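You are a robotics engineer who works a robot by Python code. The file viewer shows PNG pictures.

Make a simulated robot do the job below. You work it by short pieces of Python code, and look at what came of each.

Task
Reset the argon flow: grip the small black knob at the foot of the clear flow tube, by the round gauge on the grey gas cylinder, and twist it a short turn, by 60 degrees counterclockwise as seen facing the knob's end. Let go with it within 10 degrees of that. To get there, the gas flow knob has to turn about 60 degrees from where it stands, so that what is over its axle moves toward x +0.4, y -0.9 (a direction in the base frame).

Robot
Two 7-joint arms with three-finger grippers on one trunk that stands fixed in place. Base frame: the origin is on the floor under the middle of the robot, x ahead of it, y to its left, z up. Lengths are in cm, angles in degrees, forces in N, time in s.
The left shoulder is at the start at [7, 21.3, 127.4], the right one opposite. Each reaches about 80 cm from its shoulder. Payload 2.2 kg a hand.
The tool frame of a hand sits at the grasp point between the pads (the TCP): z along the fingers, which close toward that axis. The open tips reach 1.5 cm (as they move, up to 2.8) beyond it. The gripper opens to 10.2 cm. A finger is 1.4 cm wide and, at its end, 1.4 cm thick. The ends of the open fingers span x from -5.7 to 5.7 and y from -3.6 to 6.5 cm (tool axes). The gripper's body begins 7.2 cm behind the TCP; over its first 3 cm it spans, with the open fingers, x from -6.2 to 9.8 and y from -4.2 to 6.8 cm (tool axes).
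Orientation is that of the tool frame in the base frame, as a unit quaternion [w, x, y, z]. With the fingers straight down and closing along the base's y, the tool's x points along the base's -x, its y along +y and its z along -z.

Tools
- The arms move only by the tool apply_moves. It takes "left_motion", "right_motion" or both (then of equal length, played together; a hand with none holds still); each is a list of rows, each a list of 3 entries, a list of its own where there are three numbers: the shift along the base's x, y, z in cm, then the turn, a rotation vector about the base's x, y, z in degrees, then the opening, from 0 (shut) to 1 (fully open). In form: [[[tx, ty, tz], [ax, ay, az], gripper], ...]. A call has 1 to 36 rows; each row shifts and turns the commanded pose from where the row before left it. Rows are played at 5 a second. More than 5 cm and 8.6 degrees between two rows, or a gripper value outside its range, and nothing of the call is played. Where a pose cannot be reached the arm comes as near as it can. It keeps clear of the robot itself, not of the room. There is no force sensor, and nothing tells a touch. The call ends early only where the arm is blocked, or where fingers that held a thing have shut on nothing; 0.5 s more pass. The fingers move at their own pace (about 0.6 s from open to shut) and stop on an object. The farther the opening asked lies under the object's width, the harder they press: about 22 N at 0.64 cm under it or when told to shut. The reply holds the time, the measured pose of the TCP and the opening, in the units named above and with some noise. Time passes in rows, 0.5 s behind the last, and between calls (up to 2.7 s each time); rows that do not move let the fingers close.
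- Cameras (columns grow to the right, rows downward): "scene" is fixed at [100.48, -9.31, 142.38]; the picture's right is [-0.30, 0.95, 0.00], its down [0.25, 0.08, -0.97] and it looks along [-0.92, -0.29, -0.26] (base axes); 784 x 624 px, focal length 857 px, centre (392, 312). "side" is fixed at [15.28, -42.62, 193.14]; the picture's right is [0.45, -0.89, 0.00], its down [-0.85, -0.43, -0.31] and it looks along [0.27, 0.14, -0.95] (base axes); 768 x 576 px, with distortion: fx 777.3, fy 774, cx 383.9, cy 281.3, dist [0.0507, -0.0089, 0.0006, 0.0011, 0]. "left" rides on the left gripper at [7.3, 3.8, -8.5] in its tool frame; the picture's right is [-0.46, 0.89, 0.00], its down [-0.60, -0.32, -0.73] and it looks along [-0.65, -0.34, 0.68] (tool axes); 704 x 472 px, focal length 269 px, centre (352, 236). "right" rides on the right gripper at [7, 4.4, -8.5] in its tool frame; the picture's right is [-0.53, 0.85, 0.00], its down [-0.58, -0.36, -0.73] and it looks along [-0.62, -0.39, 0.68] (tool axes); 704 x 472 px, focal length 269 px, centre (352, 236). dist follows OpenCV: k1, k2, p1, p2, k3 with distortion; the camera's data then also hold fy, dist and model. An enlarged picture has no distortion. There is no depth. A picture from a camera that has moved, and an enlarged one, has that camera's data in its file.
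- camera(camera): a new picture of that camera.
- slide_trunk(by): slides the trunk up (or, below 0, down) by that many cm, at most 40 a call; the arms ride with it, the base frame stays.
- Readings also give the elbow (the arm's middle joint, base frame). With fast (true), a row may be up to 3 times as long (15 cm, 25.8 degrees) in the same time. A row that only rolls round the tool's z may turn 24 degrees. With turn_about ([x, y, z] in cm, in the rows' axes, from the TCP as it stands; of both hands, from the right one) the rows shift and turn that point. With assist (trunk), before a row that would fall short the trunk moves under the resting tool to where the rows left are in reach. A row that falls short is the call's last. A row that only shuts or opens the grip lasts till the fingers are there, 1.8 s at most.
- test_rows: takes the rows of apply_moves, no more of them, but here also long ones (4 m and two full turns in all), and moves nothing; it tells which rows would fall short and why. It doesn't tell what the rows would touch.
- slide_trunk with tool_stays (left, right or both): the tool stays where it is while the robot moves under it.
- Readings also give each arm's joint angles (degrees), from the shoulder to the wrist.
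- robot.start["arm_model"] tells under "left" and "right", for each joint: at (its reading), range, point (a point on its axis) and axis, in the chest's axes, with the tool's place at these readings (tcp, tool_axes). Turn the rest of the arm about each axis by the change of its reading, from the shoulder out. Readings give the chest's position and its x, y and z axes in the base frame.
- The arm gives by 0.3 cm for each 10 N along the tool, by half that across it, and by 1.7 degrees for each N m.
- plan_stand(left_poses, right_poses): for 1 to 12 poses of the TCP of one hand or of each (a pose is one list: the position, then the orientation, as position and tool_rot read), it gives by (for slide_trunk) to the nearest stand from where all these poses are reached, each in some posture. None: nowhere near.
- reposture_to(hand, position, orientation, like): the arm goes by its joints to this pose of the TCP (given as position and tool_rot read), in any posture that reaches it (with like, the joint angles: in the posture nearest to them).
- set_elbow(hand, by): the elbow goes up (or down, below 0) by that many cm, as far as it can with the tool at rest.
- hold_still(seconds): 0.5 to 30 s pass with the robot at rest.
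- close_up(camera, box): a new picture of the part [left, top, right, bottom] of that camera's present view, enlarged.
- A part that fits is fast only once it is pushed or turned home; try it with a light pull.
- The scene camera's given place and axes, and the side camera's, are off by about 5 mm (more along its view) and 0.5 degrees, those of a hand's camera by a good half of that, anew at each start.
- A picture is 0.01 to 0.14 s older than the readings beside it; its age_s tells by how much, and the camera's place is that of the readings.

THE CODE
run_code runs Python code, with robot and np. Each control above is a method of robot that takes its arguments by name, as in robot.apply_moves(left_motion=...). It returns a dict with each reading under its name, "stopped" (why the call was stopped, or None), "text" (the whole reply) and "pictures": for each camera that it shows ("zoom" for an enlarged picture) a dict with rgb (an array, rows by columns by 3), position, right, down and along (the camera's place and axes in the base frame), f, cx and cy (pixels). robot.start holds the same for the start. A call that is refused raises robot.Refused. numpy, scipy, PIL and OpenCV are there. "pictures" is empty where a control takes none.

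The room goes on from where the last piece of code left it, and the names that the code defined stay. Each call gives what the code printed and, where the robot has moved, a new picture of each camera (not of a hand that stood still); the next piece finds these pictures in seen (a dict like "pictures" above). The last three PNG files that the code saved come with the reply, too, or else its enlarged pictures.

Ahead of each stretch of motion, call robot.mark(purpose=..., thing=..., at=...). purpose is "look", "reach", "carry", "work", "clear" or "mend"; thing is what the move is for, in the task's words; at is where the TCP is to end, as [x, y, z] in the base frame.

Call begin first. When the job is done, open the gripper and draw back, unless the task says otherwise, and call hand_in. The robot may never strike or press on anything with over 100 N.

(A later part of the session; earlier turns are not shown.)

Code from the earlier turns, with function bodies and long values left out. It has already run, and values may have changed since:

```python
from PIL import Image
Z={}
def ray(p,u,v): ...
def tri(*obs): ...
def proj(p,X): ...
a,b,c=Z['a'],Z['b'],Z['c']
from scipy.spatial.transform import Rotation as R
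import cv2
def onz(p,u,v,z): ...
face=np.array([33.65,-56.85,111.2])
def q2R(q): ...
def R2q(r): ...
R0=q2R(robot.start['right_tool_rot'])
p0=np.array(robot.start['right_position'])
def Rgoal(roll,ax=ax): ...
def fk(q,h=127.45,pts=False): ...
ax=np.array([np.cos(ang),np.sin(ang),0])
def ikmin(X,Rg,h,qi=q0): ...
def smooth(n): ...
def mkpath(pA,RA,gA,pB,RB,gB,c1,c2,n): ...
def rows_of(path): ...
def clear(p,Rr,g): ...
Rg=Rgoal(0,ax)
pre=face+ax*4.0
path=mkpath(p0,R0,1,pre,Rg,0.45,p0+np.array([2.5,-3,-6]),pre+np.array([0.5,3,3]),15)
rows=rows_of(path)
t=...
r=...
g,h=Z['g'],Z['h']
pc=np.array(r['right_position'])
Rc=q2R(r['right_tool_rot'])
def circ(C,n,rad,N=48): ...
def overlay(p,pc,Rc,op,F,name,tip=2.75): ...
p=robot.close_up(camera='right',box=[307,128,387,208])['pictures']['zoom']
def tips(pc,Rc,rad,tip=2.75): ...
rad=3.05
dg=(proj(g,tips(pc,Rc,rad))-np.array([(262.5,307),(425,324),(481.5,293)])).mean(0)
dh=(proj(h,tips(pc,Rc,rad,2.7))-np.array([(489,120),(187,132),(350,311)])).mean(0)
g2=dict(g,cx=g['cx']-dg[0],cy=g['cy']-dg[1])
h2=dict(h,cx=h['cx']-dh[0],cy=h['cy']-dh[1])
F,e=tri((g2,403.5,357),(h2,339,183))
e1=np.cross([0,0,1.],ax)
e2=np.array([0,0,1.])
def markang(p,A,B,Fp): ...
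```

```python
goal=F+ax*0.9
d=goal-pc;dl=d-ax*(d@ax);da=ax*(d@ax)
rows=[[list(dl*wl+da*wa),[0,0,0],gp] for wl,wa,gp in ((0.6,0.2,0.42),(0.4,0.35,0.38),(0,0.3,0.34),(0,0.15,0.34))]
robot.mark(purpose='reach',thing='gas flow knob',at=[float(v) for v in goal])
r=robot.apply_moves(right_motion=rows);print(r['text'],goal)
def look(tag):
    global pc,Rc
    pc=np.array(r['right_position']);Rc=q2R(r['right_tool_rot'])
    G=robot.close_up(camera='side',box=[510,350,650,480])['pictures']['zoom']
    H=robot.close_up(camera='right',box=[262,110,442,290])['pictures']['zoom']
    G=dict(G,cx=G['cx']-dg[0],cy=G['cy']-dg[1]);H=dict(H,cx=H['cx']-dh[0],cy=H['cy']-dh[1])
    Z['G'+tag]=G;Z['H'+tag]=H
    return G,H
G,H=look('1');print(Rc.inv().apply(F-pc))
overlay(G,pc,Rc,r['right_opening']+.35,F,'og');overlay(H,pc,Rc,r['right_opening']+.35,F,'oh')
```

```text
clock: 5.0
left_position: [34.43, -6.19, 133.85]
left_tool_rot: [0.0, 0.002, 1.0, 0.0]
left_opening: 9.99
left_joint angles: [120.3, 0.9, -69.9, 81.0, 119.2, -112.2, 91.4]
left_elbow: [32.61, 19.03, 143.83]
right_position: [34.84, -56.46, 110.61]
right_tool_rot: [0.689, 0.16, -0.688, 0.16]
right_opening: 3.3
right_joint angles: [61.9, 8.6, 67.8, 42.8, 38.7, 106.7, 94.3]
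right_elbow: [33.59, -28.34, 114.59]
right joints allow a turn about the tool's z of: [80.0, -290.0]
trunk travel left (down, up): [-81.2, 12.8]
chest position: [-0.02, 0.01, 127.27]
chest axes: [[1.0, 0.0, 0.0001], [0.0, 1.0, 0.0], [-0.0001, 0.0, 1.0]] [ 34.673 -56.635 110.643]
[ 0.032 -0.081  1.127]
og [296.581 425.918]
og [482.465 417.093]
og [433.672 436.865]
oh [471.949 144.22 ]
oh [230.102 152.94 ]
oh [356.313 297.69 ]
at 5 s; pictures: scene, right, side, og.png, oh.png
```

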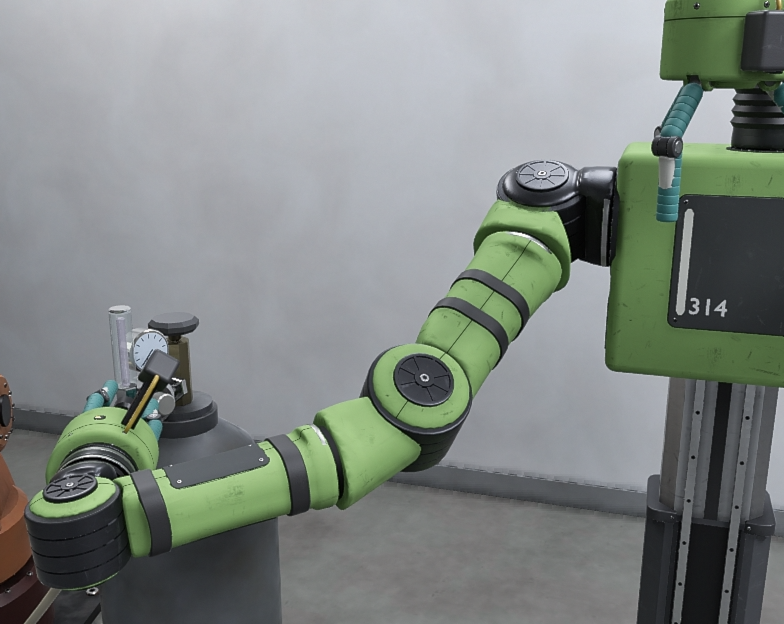

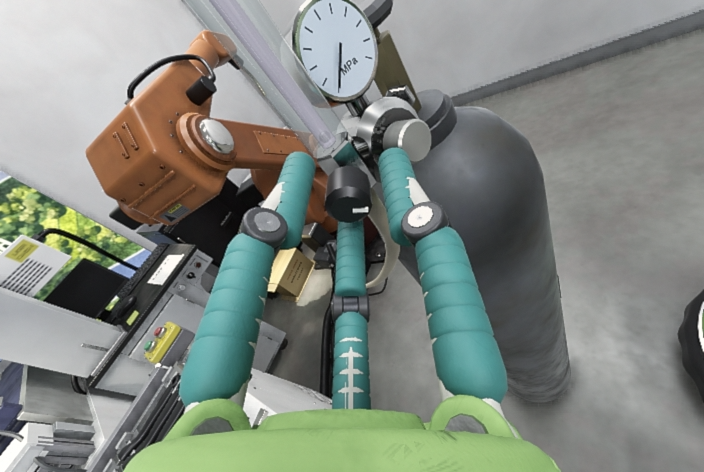

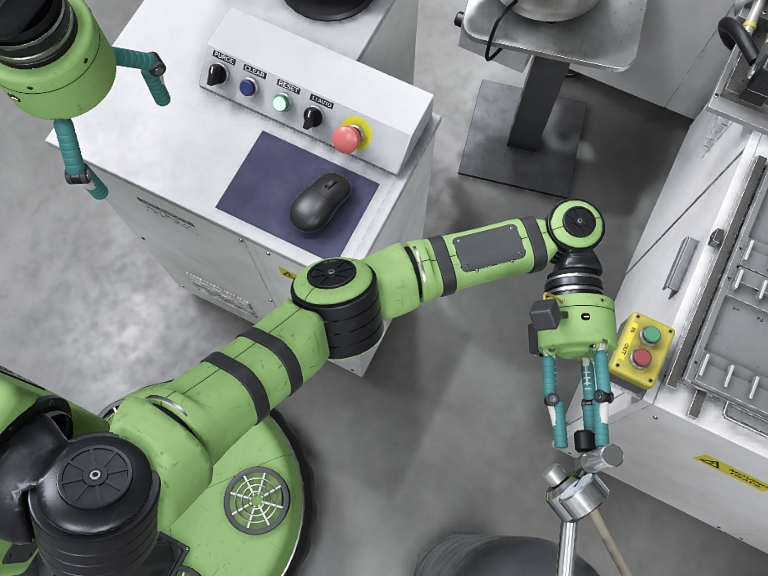

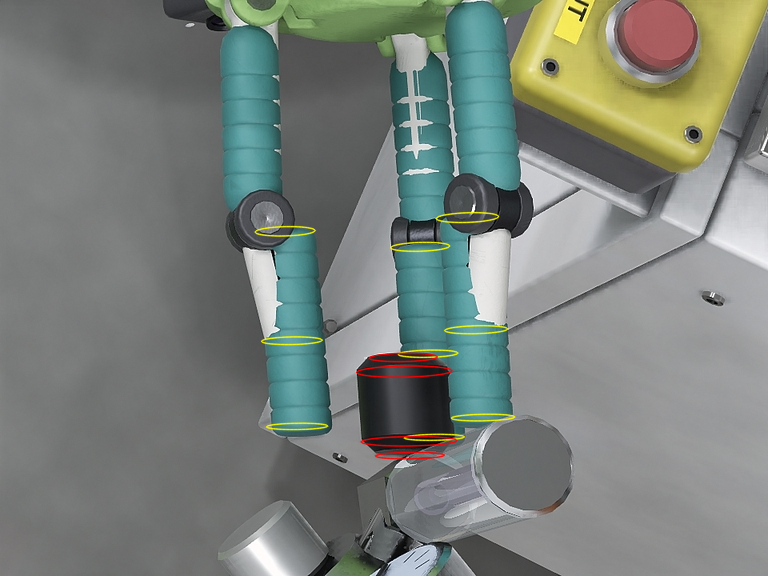

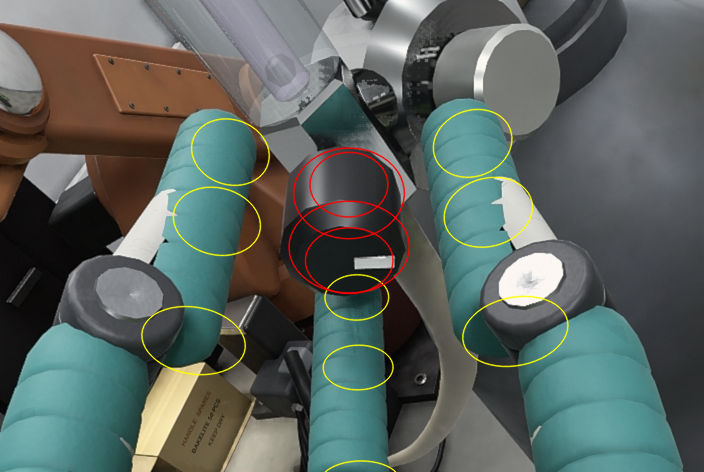

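```python
robot.mark(purpose='reach',thing='gas flow knob',at=[float(v) for v in goal])
r=robot.apply_moves(right_motion=[[[0,0,0],[0,0,0],0.0]]);print(r['text'])
G,H=look('2');print(Rc.inv().apply(F-pc))
Image.fromarray(G['rgb']).save('g.png');Image.fromarray(H['rgb']).save('h.png')
print(robot.test_rows(right_motion=[[[0,0,0],list(ax*7.5),0.0]]*8)['text'])
```

```text
clock: 5.7
left_position: [34.44, -6.19, 133.85]
left_tool_rot: [0.0, 0.002, 1.0, 0.0]
left_opening: 9.99
left_joint angles: [120.3, 0.9, -69.9, 81.0, 119.2, -112.2, 91.4]
left_elbow: [32.61, 19.03, 143.83]
right_position: [34.75, -56.58, 110.52]
right_tool_rot: [-0.688, -0.16, 0.689, -0.16]
right_opening: 1.95
right_joint angles: [61.9, 8.7, 67.9, 42.5, 38.8, 106.7, 94.4]
right_elbow: [33.59, -28.34, 114.59]
right joints allow a turn about the tool's z of: [80.0, -290.0]
trunk travel left (down, up): [-81.2, 12.8]
chest position: [-0.01, 0.01, 127.26]
chest axes: [[1.0, 0.0, 0.0], [0.0, 1.0, 0.0], [0.0, 0.0, 1.0]]
[ 0.124 -0.013  0.993]
every row is in reach
at 6 s; pictures: scene, right, side, g.png, h.png
```

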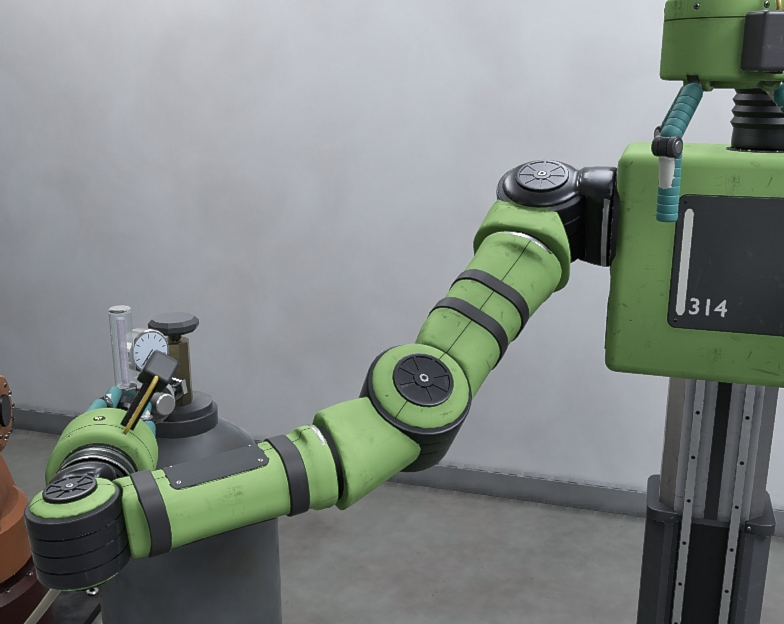

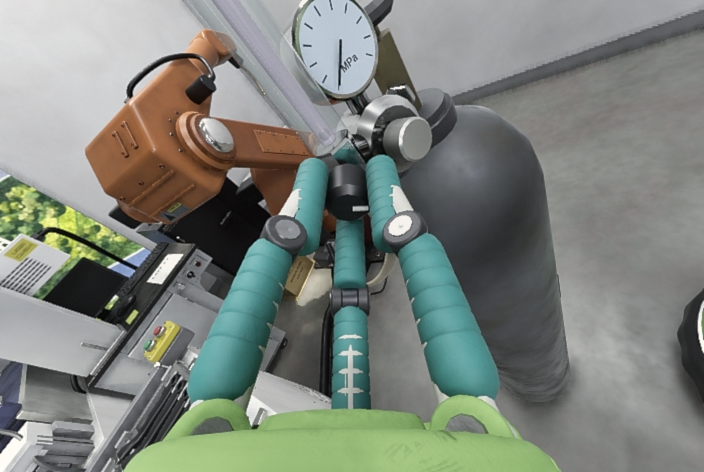

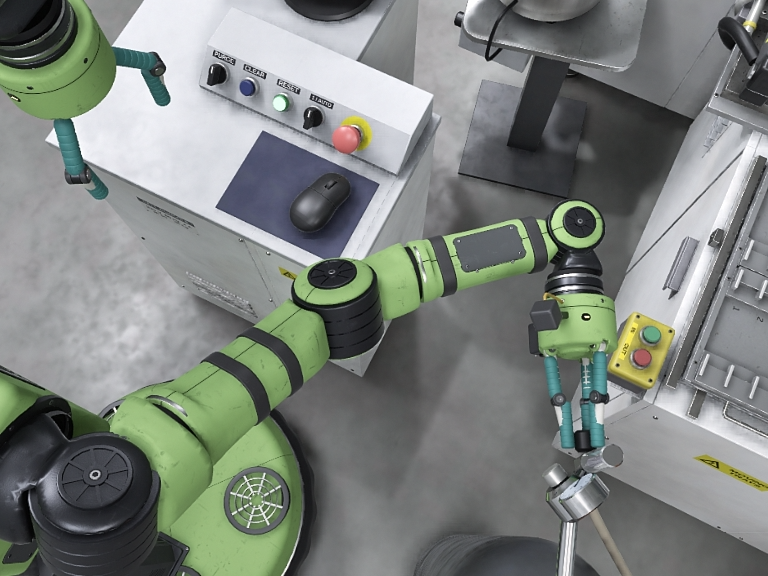

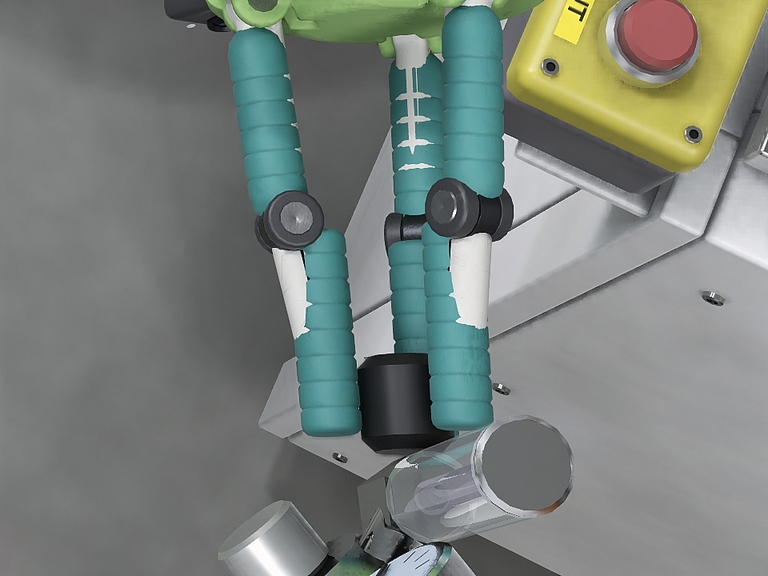

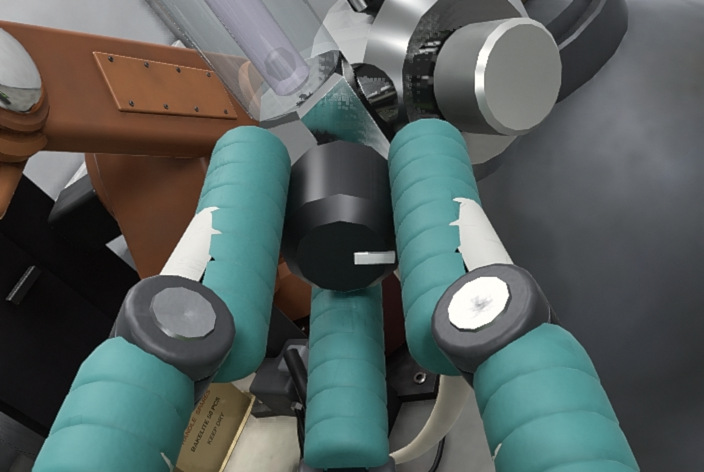

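```python
robot.mark(purpose='work',thing='gas flow knob',at=[float(v) for v in goal])
Rbefore=Rc
steps=[4,7,8,8,8,8,8,6,3]
r=robot.apply_moves(right_motion=[[[0,0,0],list(ax*s),0.0] for s in steps]);print(r['text'])
G,H=look('3');print(Rc.inv().apply(F-pc),(Rc*Rbefore.inv()).as_rotvec(degrees=True)@ax)
Image.fromarray(G['rgb']).save('g.png');Image.fromarray(H['rgb']).save('h.png')
```

```text
clock: 8.0
left_position: [34.45, -6.22, 133.84]
left_tool_rot: [0.0, 0.002, 1.0, 0.0]
left_opening: 9.99
left_joint angles: [120.1, 1.0, -70.0, 81.4, 119.1, -112.1, 91.5]
left_elbow: [32.85, 19.47, 143.62]
right_position: [34.75, -56.57, 110.52]
right_tool_rot: [0.676, 0.485, -0.515, -0.206]
right_opening: 1.95
right_joint angles: [65.8, 7.5, 78.7, 42.3, 28.7, 104.3, 38.5]
right_elbow: [34.36, -28.13, 116.0]
right joints allow a turn about the tool's z of: [140.0, -230.0]
trunk travel left (down, up): [-81.2, 12.8]
chest position: [0.03, 0.02, 127.48]
chest axes: [[1.0, 0.0, -0.0001], [0.0, 1.0, 0.0002], [0.0001, -0.0002, 1.0]]
[0.078 0.098 0.998] 60.24708372855984
at 8 s; pictures: scene, right, side, g.png, h.png
```

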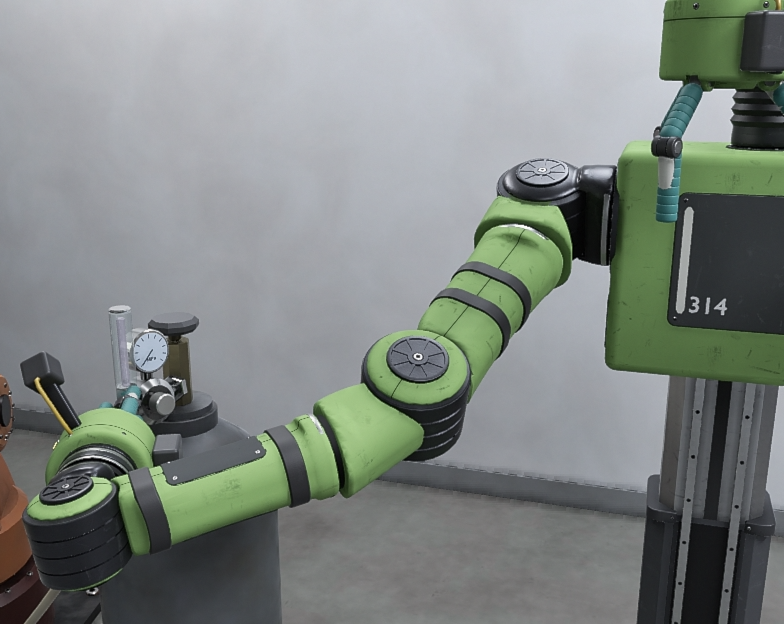

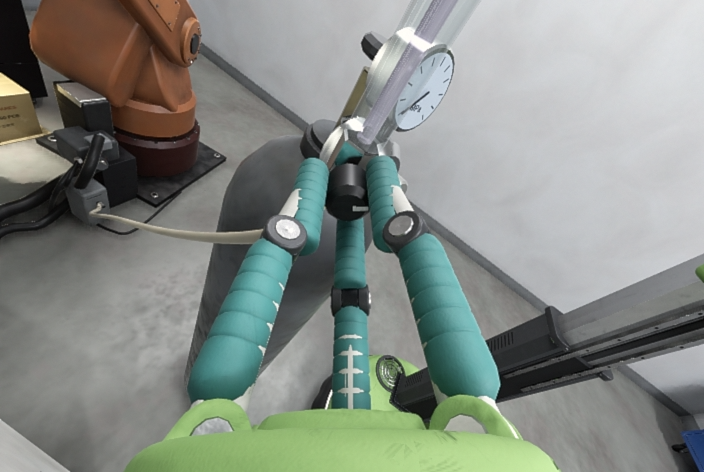

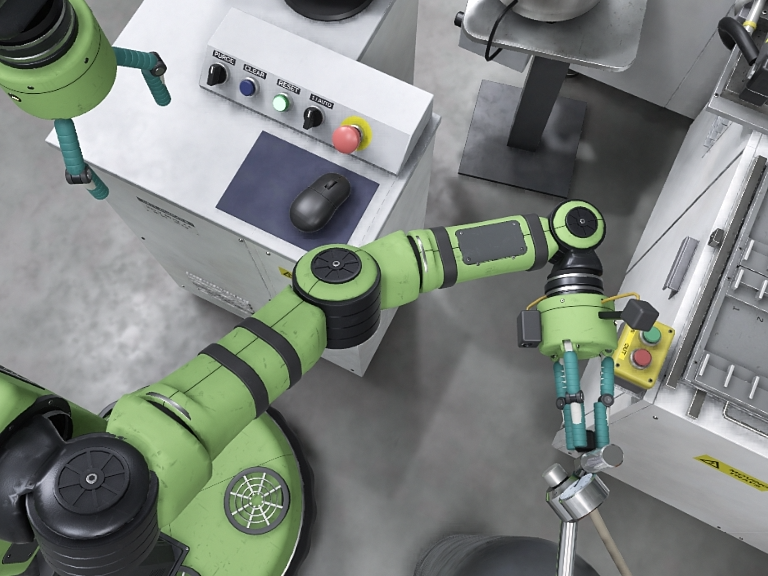

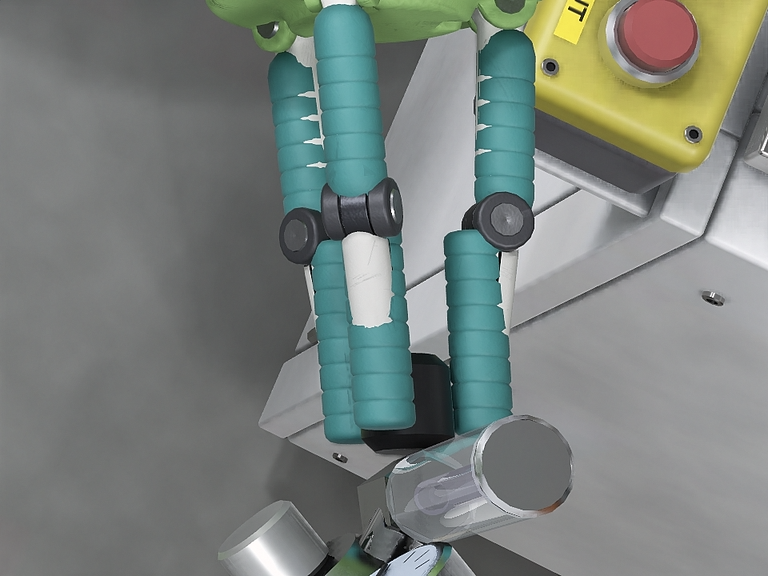

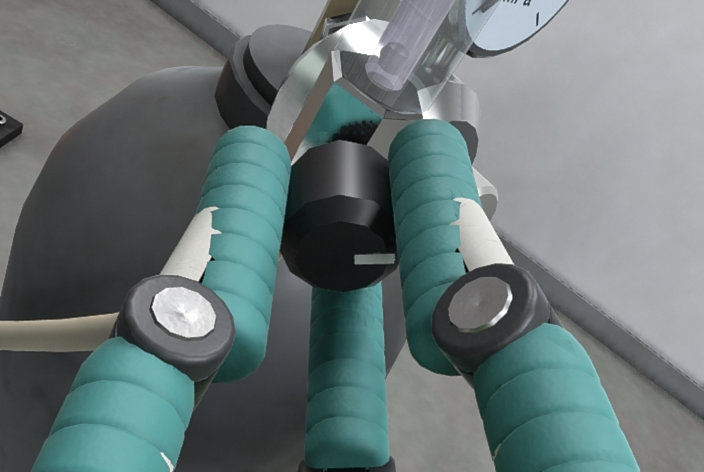

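```python
print(markang(Z['H2'],(355,264),(395,263),F),markang(H,(355,264.5),(395,263.5),F))
p1=pc+ax*2.2
Rend=R.from_rotvec([0,0,np.radians(22)])*Rc
pend=F+ax*10+e1*4+np.array([0,0,2.5])
path=[(pc,Rc,0),(pc,Rc,0.45),(pc+ax*0.8,Rc,0.45)]
n=7;rv=(Rend*Rc.inv()).as_rotvec();c1=p1+ax*3
for s in np.sin(np.linspace(0,1,n+1)*1.2)/np.sin(1.2):
    path.append(((1-s)**2*p1+2*s*(1-s)*c1+s*s*pend,R.from_rotvec(rv*s)*Rc,0.45+0.55*s))
print([round(float(clear(*w)),1) for w in path])
back=rows_of(path);print(robot.test_rows(right_motion=back)['text'],pend)
```

```text
-30.304372854440764 29.945728265330413
[-2.2, -0.1, 0.1, 0.8, 2.0, 3.3, 4.6, 5.6, 6.5, 7.3, 8.0]
every row is in reach [ 41.098 -49.051 113.143]
at 8 s; pictures: scene, side
```

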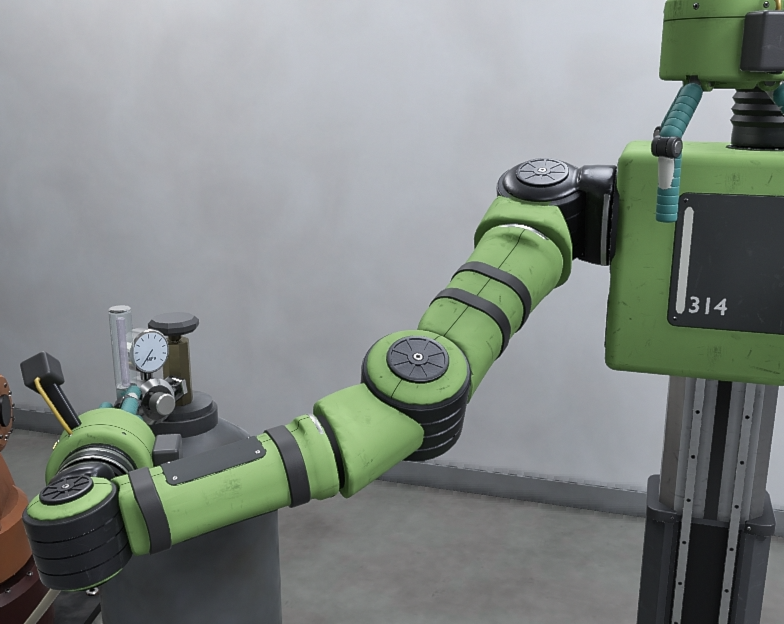

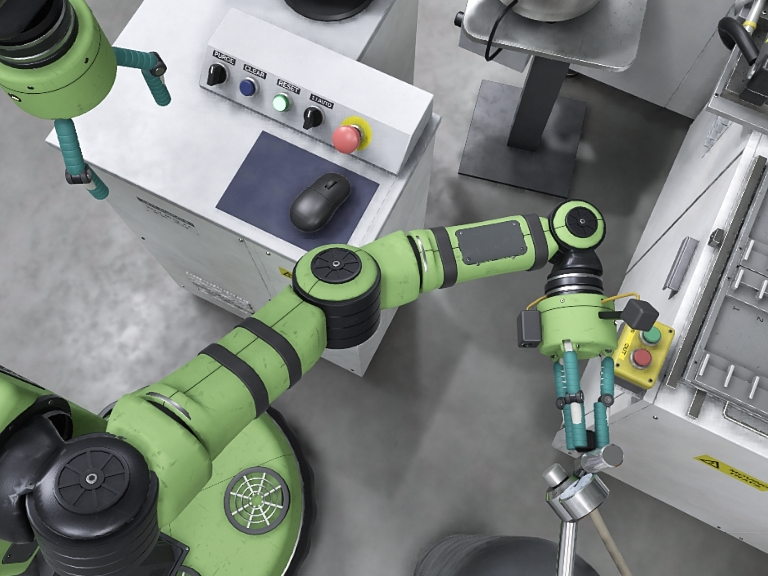

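```python
robot.mark(purpose='clear',thing='gas flow knob',at=[float(v) for v in pend])
r=robot.apply_moves(right_motion=back);print(r['text'])
D=robot.close_up(camera='scene',box=[85,290,225,440])['pictures']['zoom'];Image.fromarray(D['rgb']).save('d2.png')
pr=robot.camera(camera='right')['pictures']['right'];u,v=proj(pr,F)
I=robot.close_up(camera='right',box=[int(u-45),int(v-45),int(u+45),int(v+45)])['pictures']['zoom'];Image.fromarray(I['rgb']).save('i2.png')
```

```text
clock: 10.7
left_position: [34.43, -6.15, 133.85]
left_tool_rot: [0.0, 0.002, 1.0, 0.0]
left_opening: 9.99
left_joint angles: [120.2, 1.0, -70.0, 81.4, 119.2, -112.1, 91.5]
left_elbow: [32.72, 19.08, 143.5]
right_position: [41.02, -49.06, 113.25]
right_tool_rot: [0.703, 0.573, -0.414, -0.077]
right_opening: 9.99
right_joint angles: [64.1, -16.8, 72.1, 65.8, 26.3, 86.5, 31.3]
right_elbow: [33.97, -15.33, 115.24]
right joints allow a turn about the tool's z of: [160.0, -240.0]
trunk travel left (down, up): [-81.2, 12.8]
chest position: [-0.01, -0.04, 127.49]
chest axes: [[1.0, 0.0, 0.0001], [0.0, 1.0, -0.0003], [-0.0001, 0.0003, 1.0]]
at 11 s; pictures: scene, right, side, d2.png, i2.png
```

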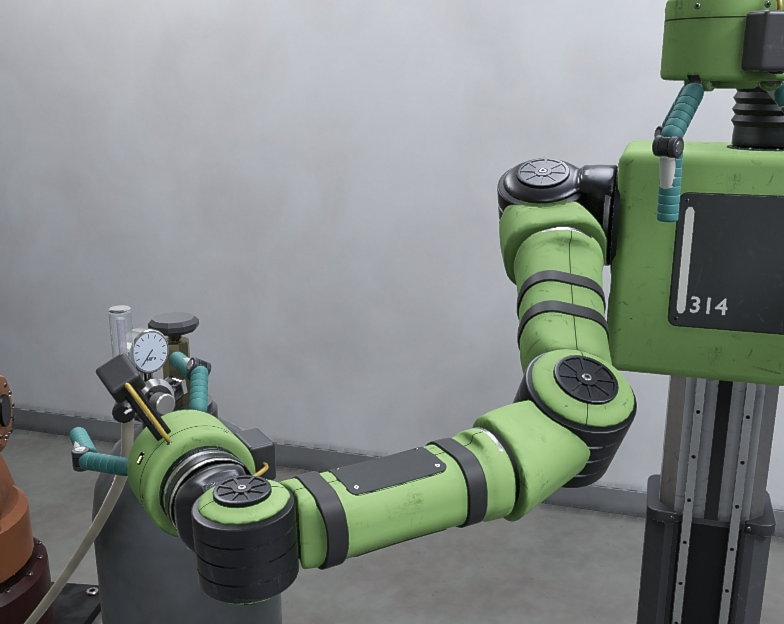

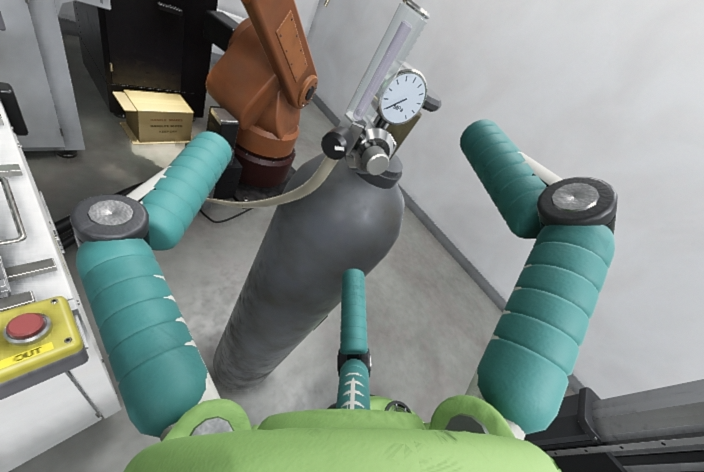

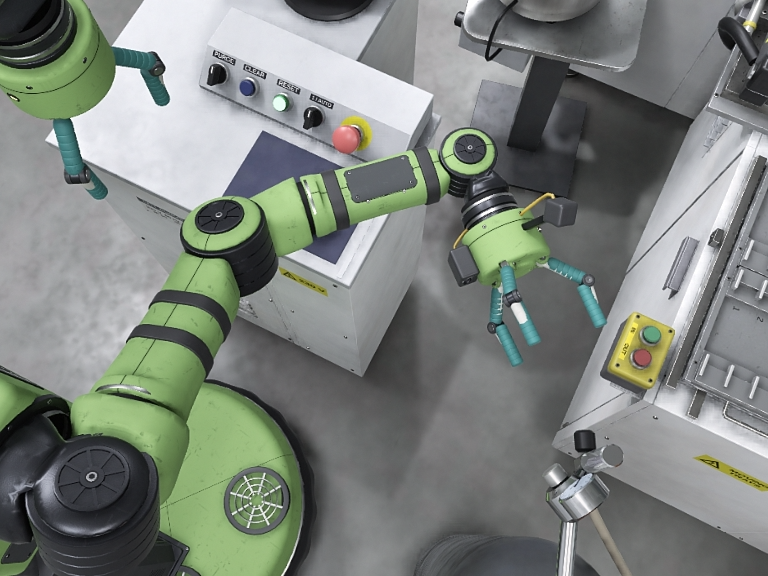

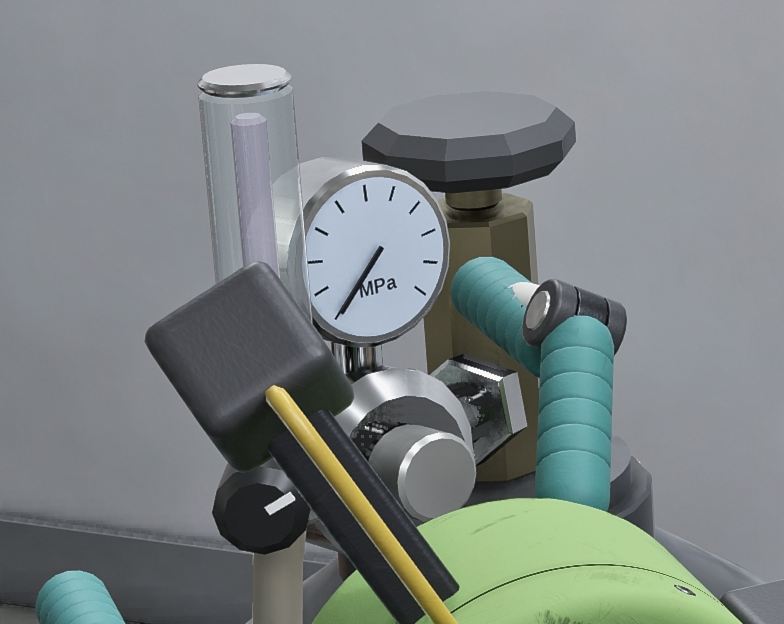

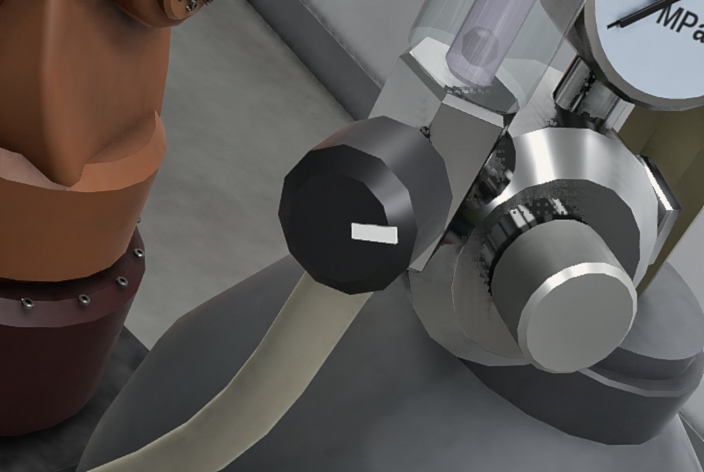

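```python
print(markang(a,(268,520),(296,531),F),markang(D,(267,511),(293,497),F),markang(I,(351,238),(397,243),F))
```

```text
-27.153116555684882 27.06710855281035 30.377952681893976
at 11 s; pictures: none, as the robot has not moved
```

```python
D2=robot.close_up(camera='scene',box=[95,380,165,440])['pictures']['zoom']
def fitmark(p):
    o,d=ray(p,322,350);C=o+d*((F-o)@ax)/(d@ax)
    t=np.linspace(-1,1,301);X,Y=np.meshgrid(t,-t)
    uv=proj(p,C+X[...,None]*e1+Y[...,None]*e2).astype(np.float32)
    im=cv2.remap(p['rgb'],uv[...,0],uv[...,1],cv2.INTER_LINEAR)
    m=((im.min(-1)>150)&(X**2+Y**2<1)).astype(np.uint8)
    n,l,st,_=cv2.connectedComponentsWithStats(m);k=1+np.argmax(st[1:,4]);m=l==k
    w,v=np.linalg.eigh(np.cov(X[m],Y[m]));return np.degrees(np.arctan(v[1,1]/v[0,1])),im
A,i1=fitmark(Z['d']);B,i2=fitmark(D2);print(A,B,B-A)
Image.fromarray(np.hstack([i1,i2])).save('cmp.png')
```

```text
-28.9756435813277 29.68326903168405 58.65891261301175
at 11 s; pictures: cmp.png
```

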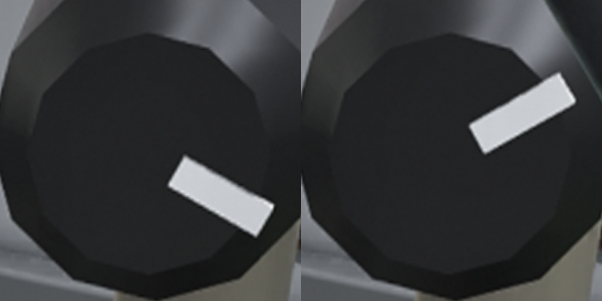

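Request:
hand_in()

```text
Handed in.
```

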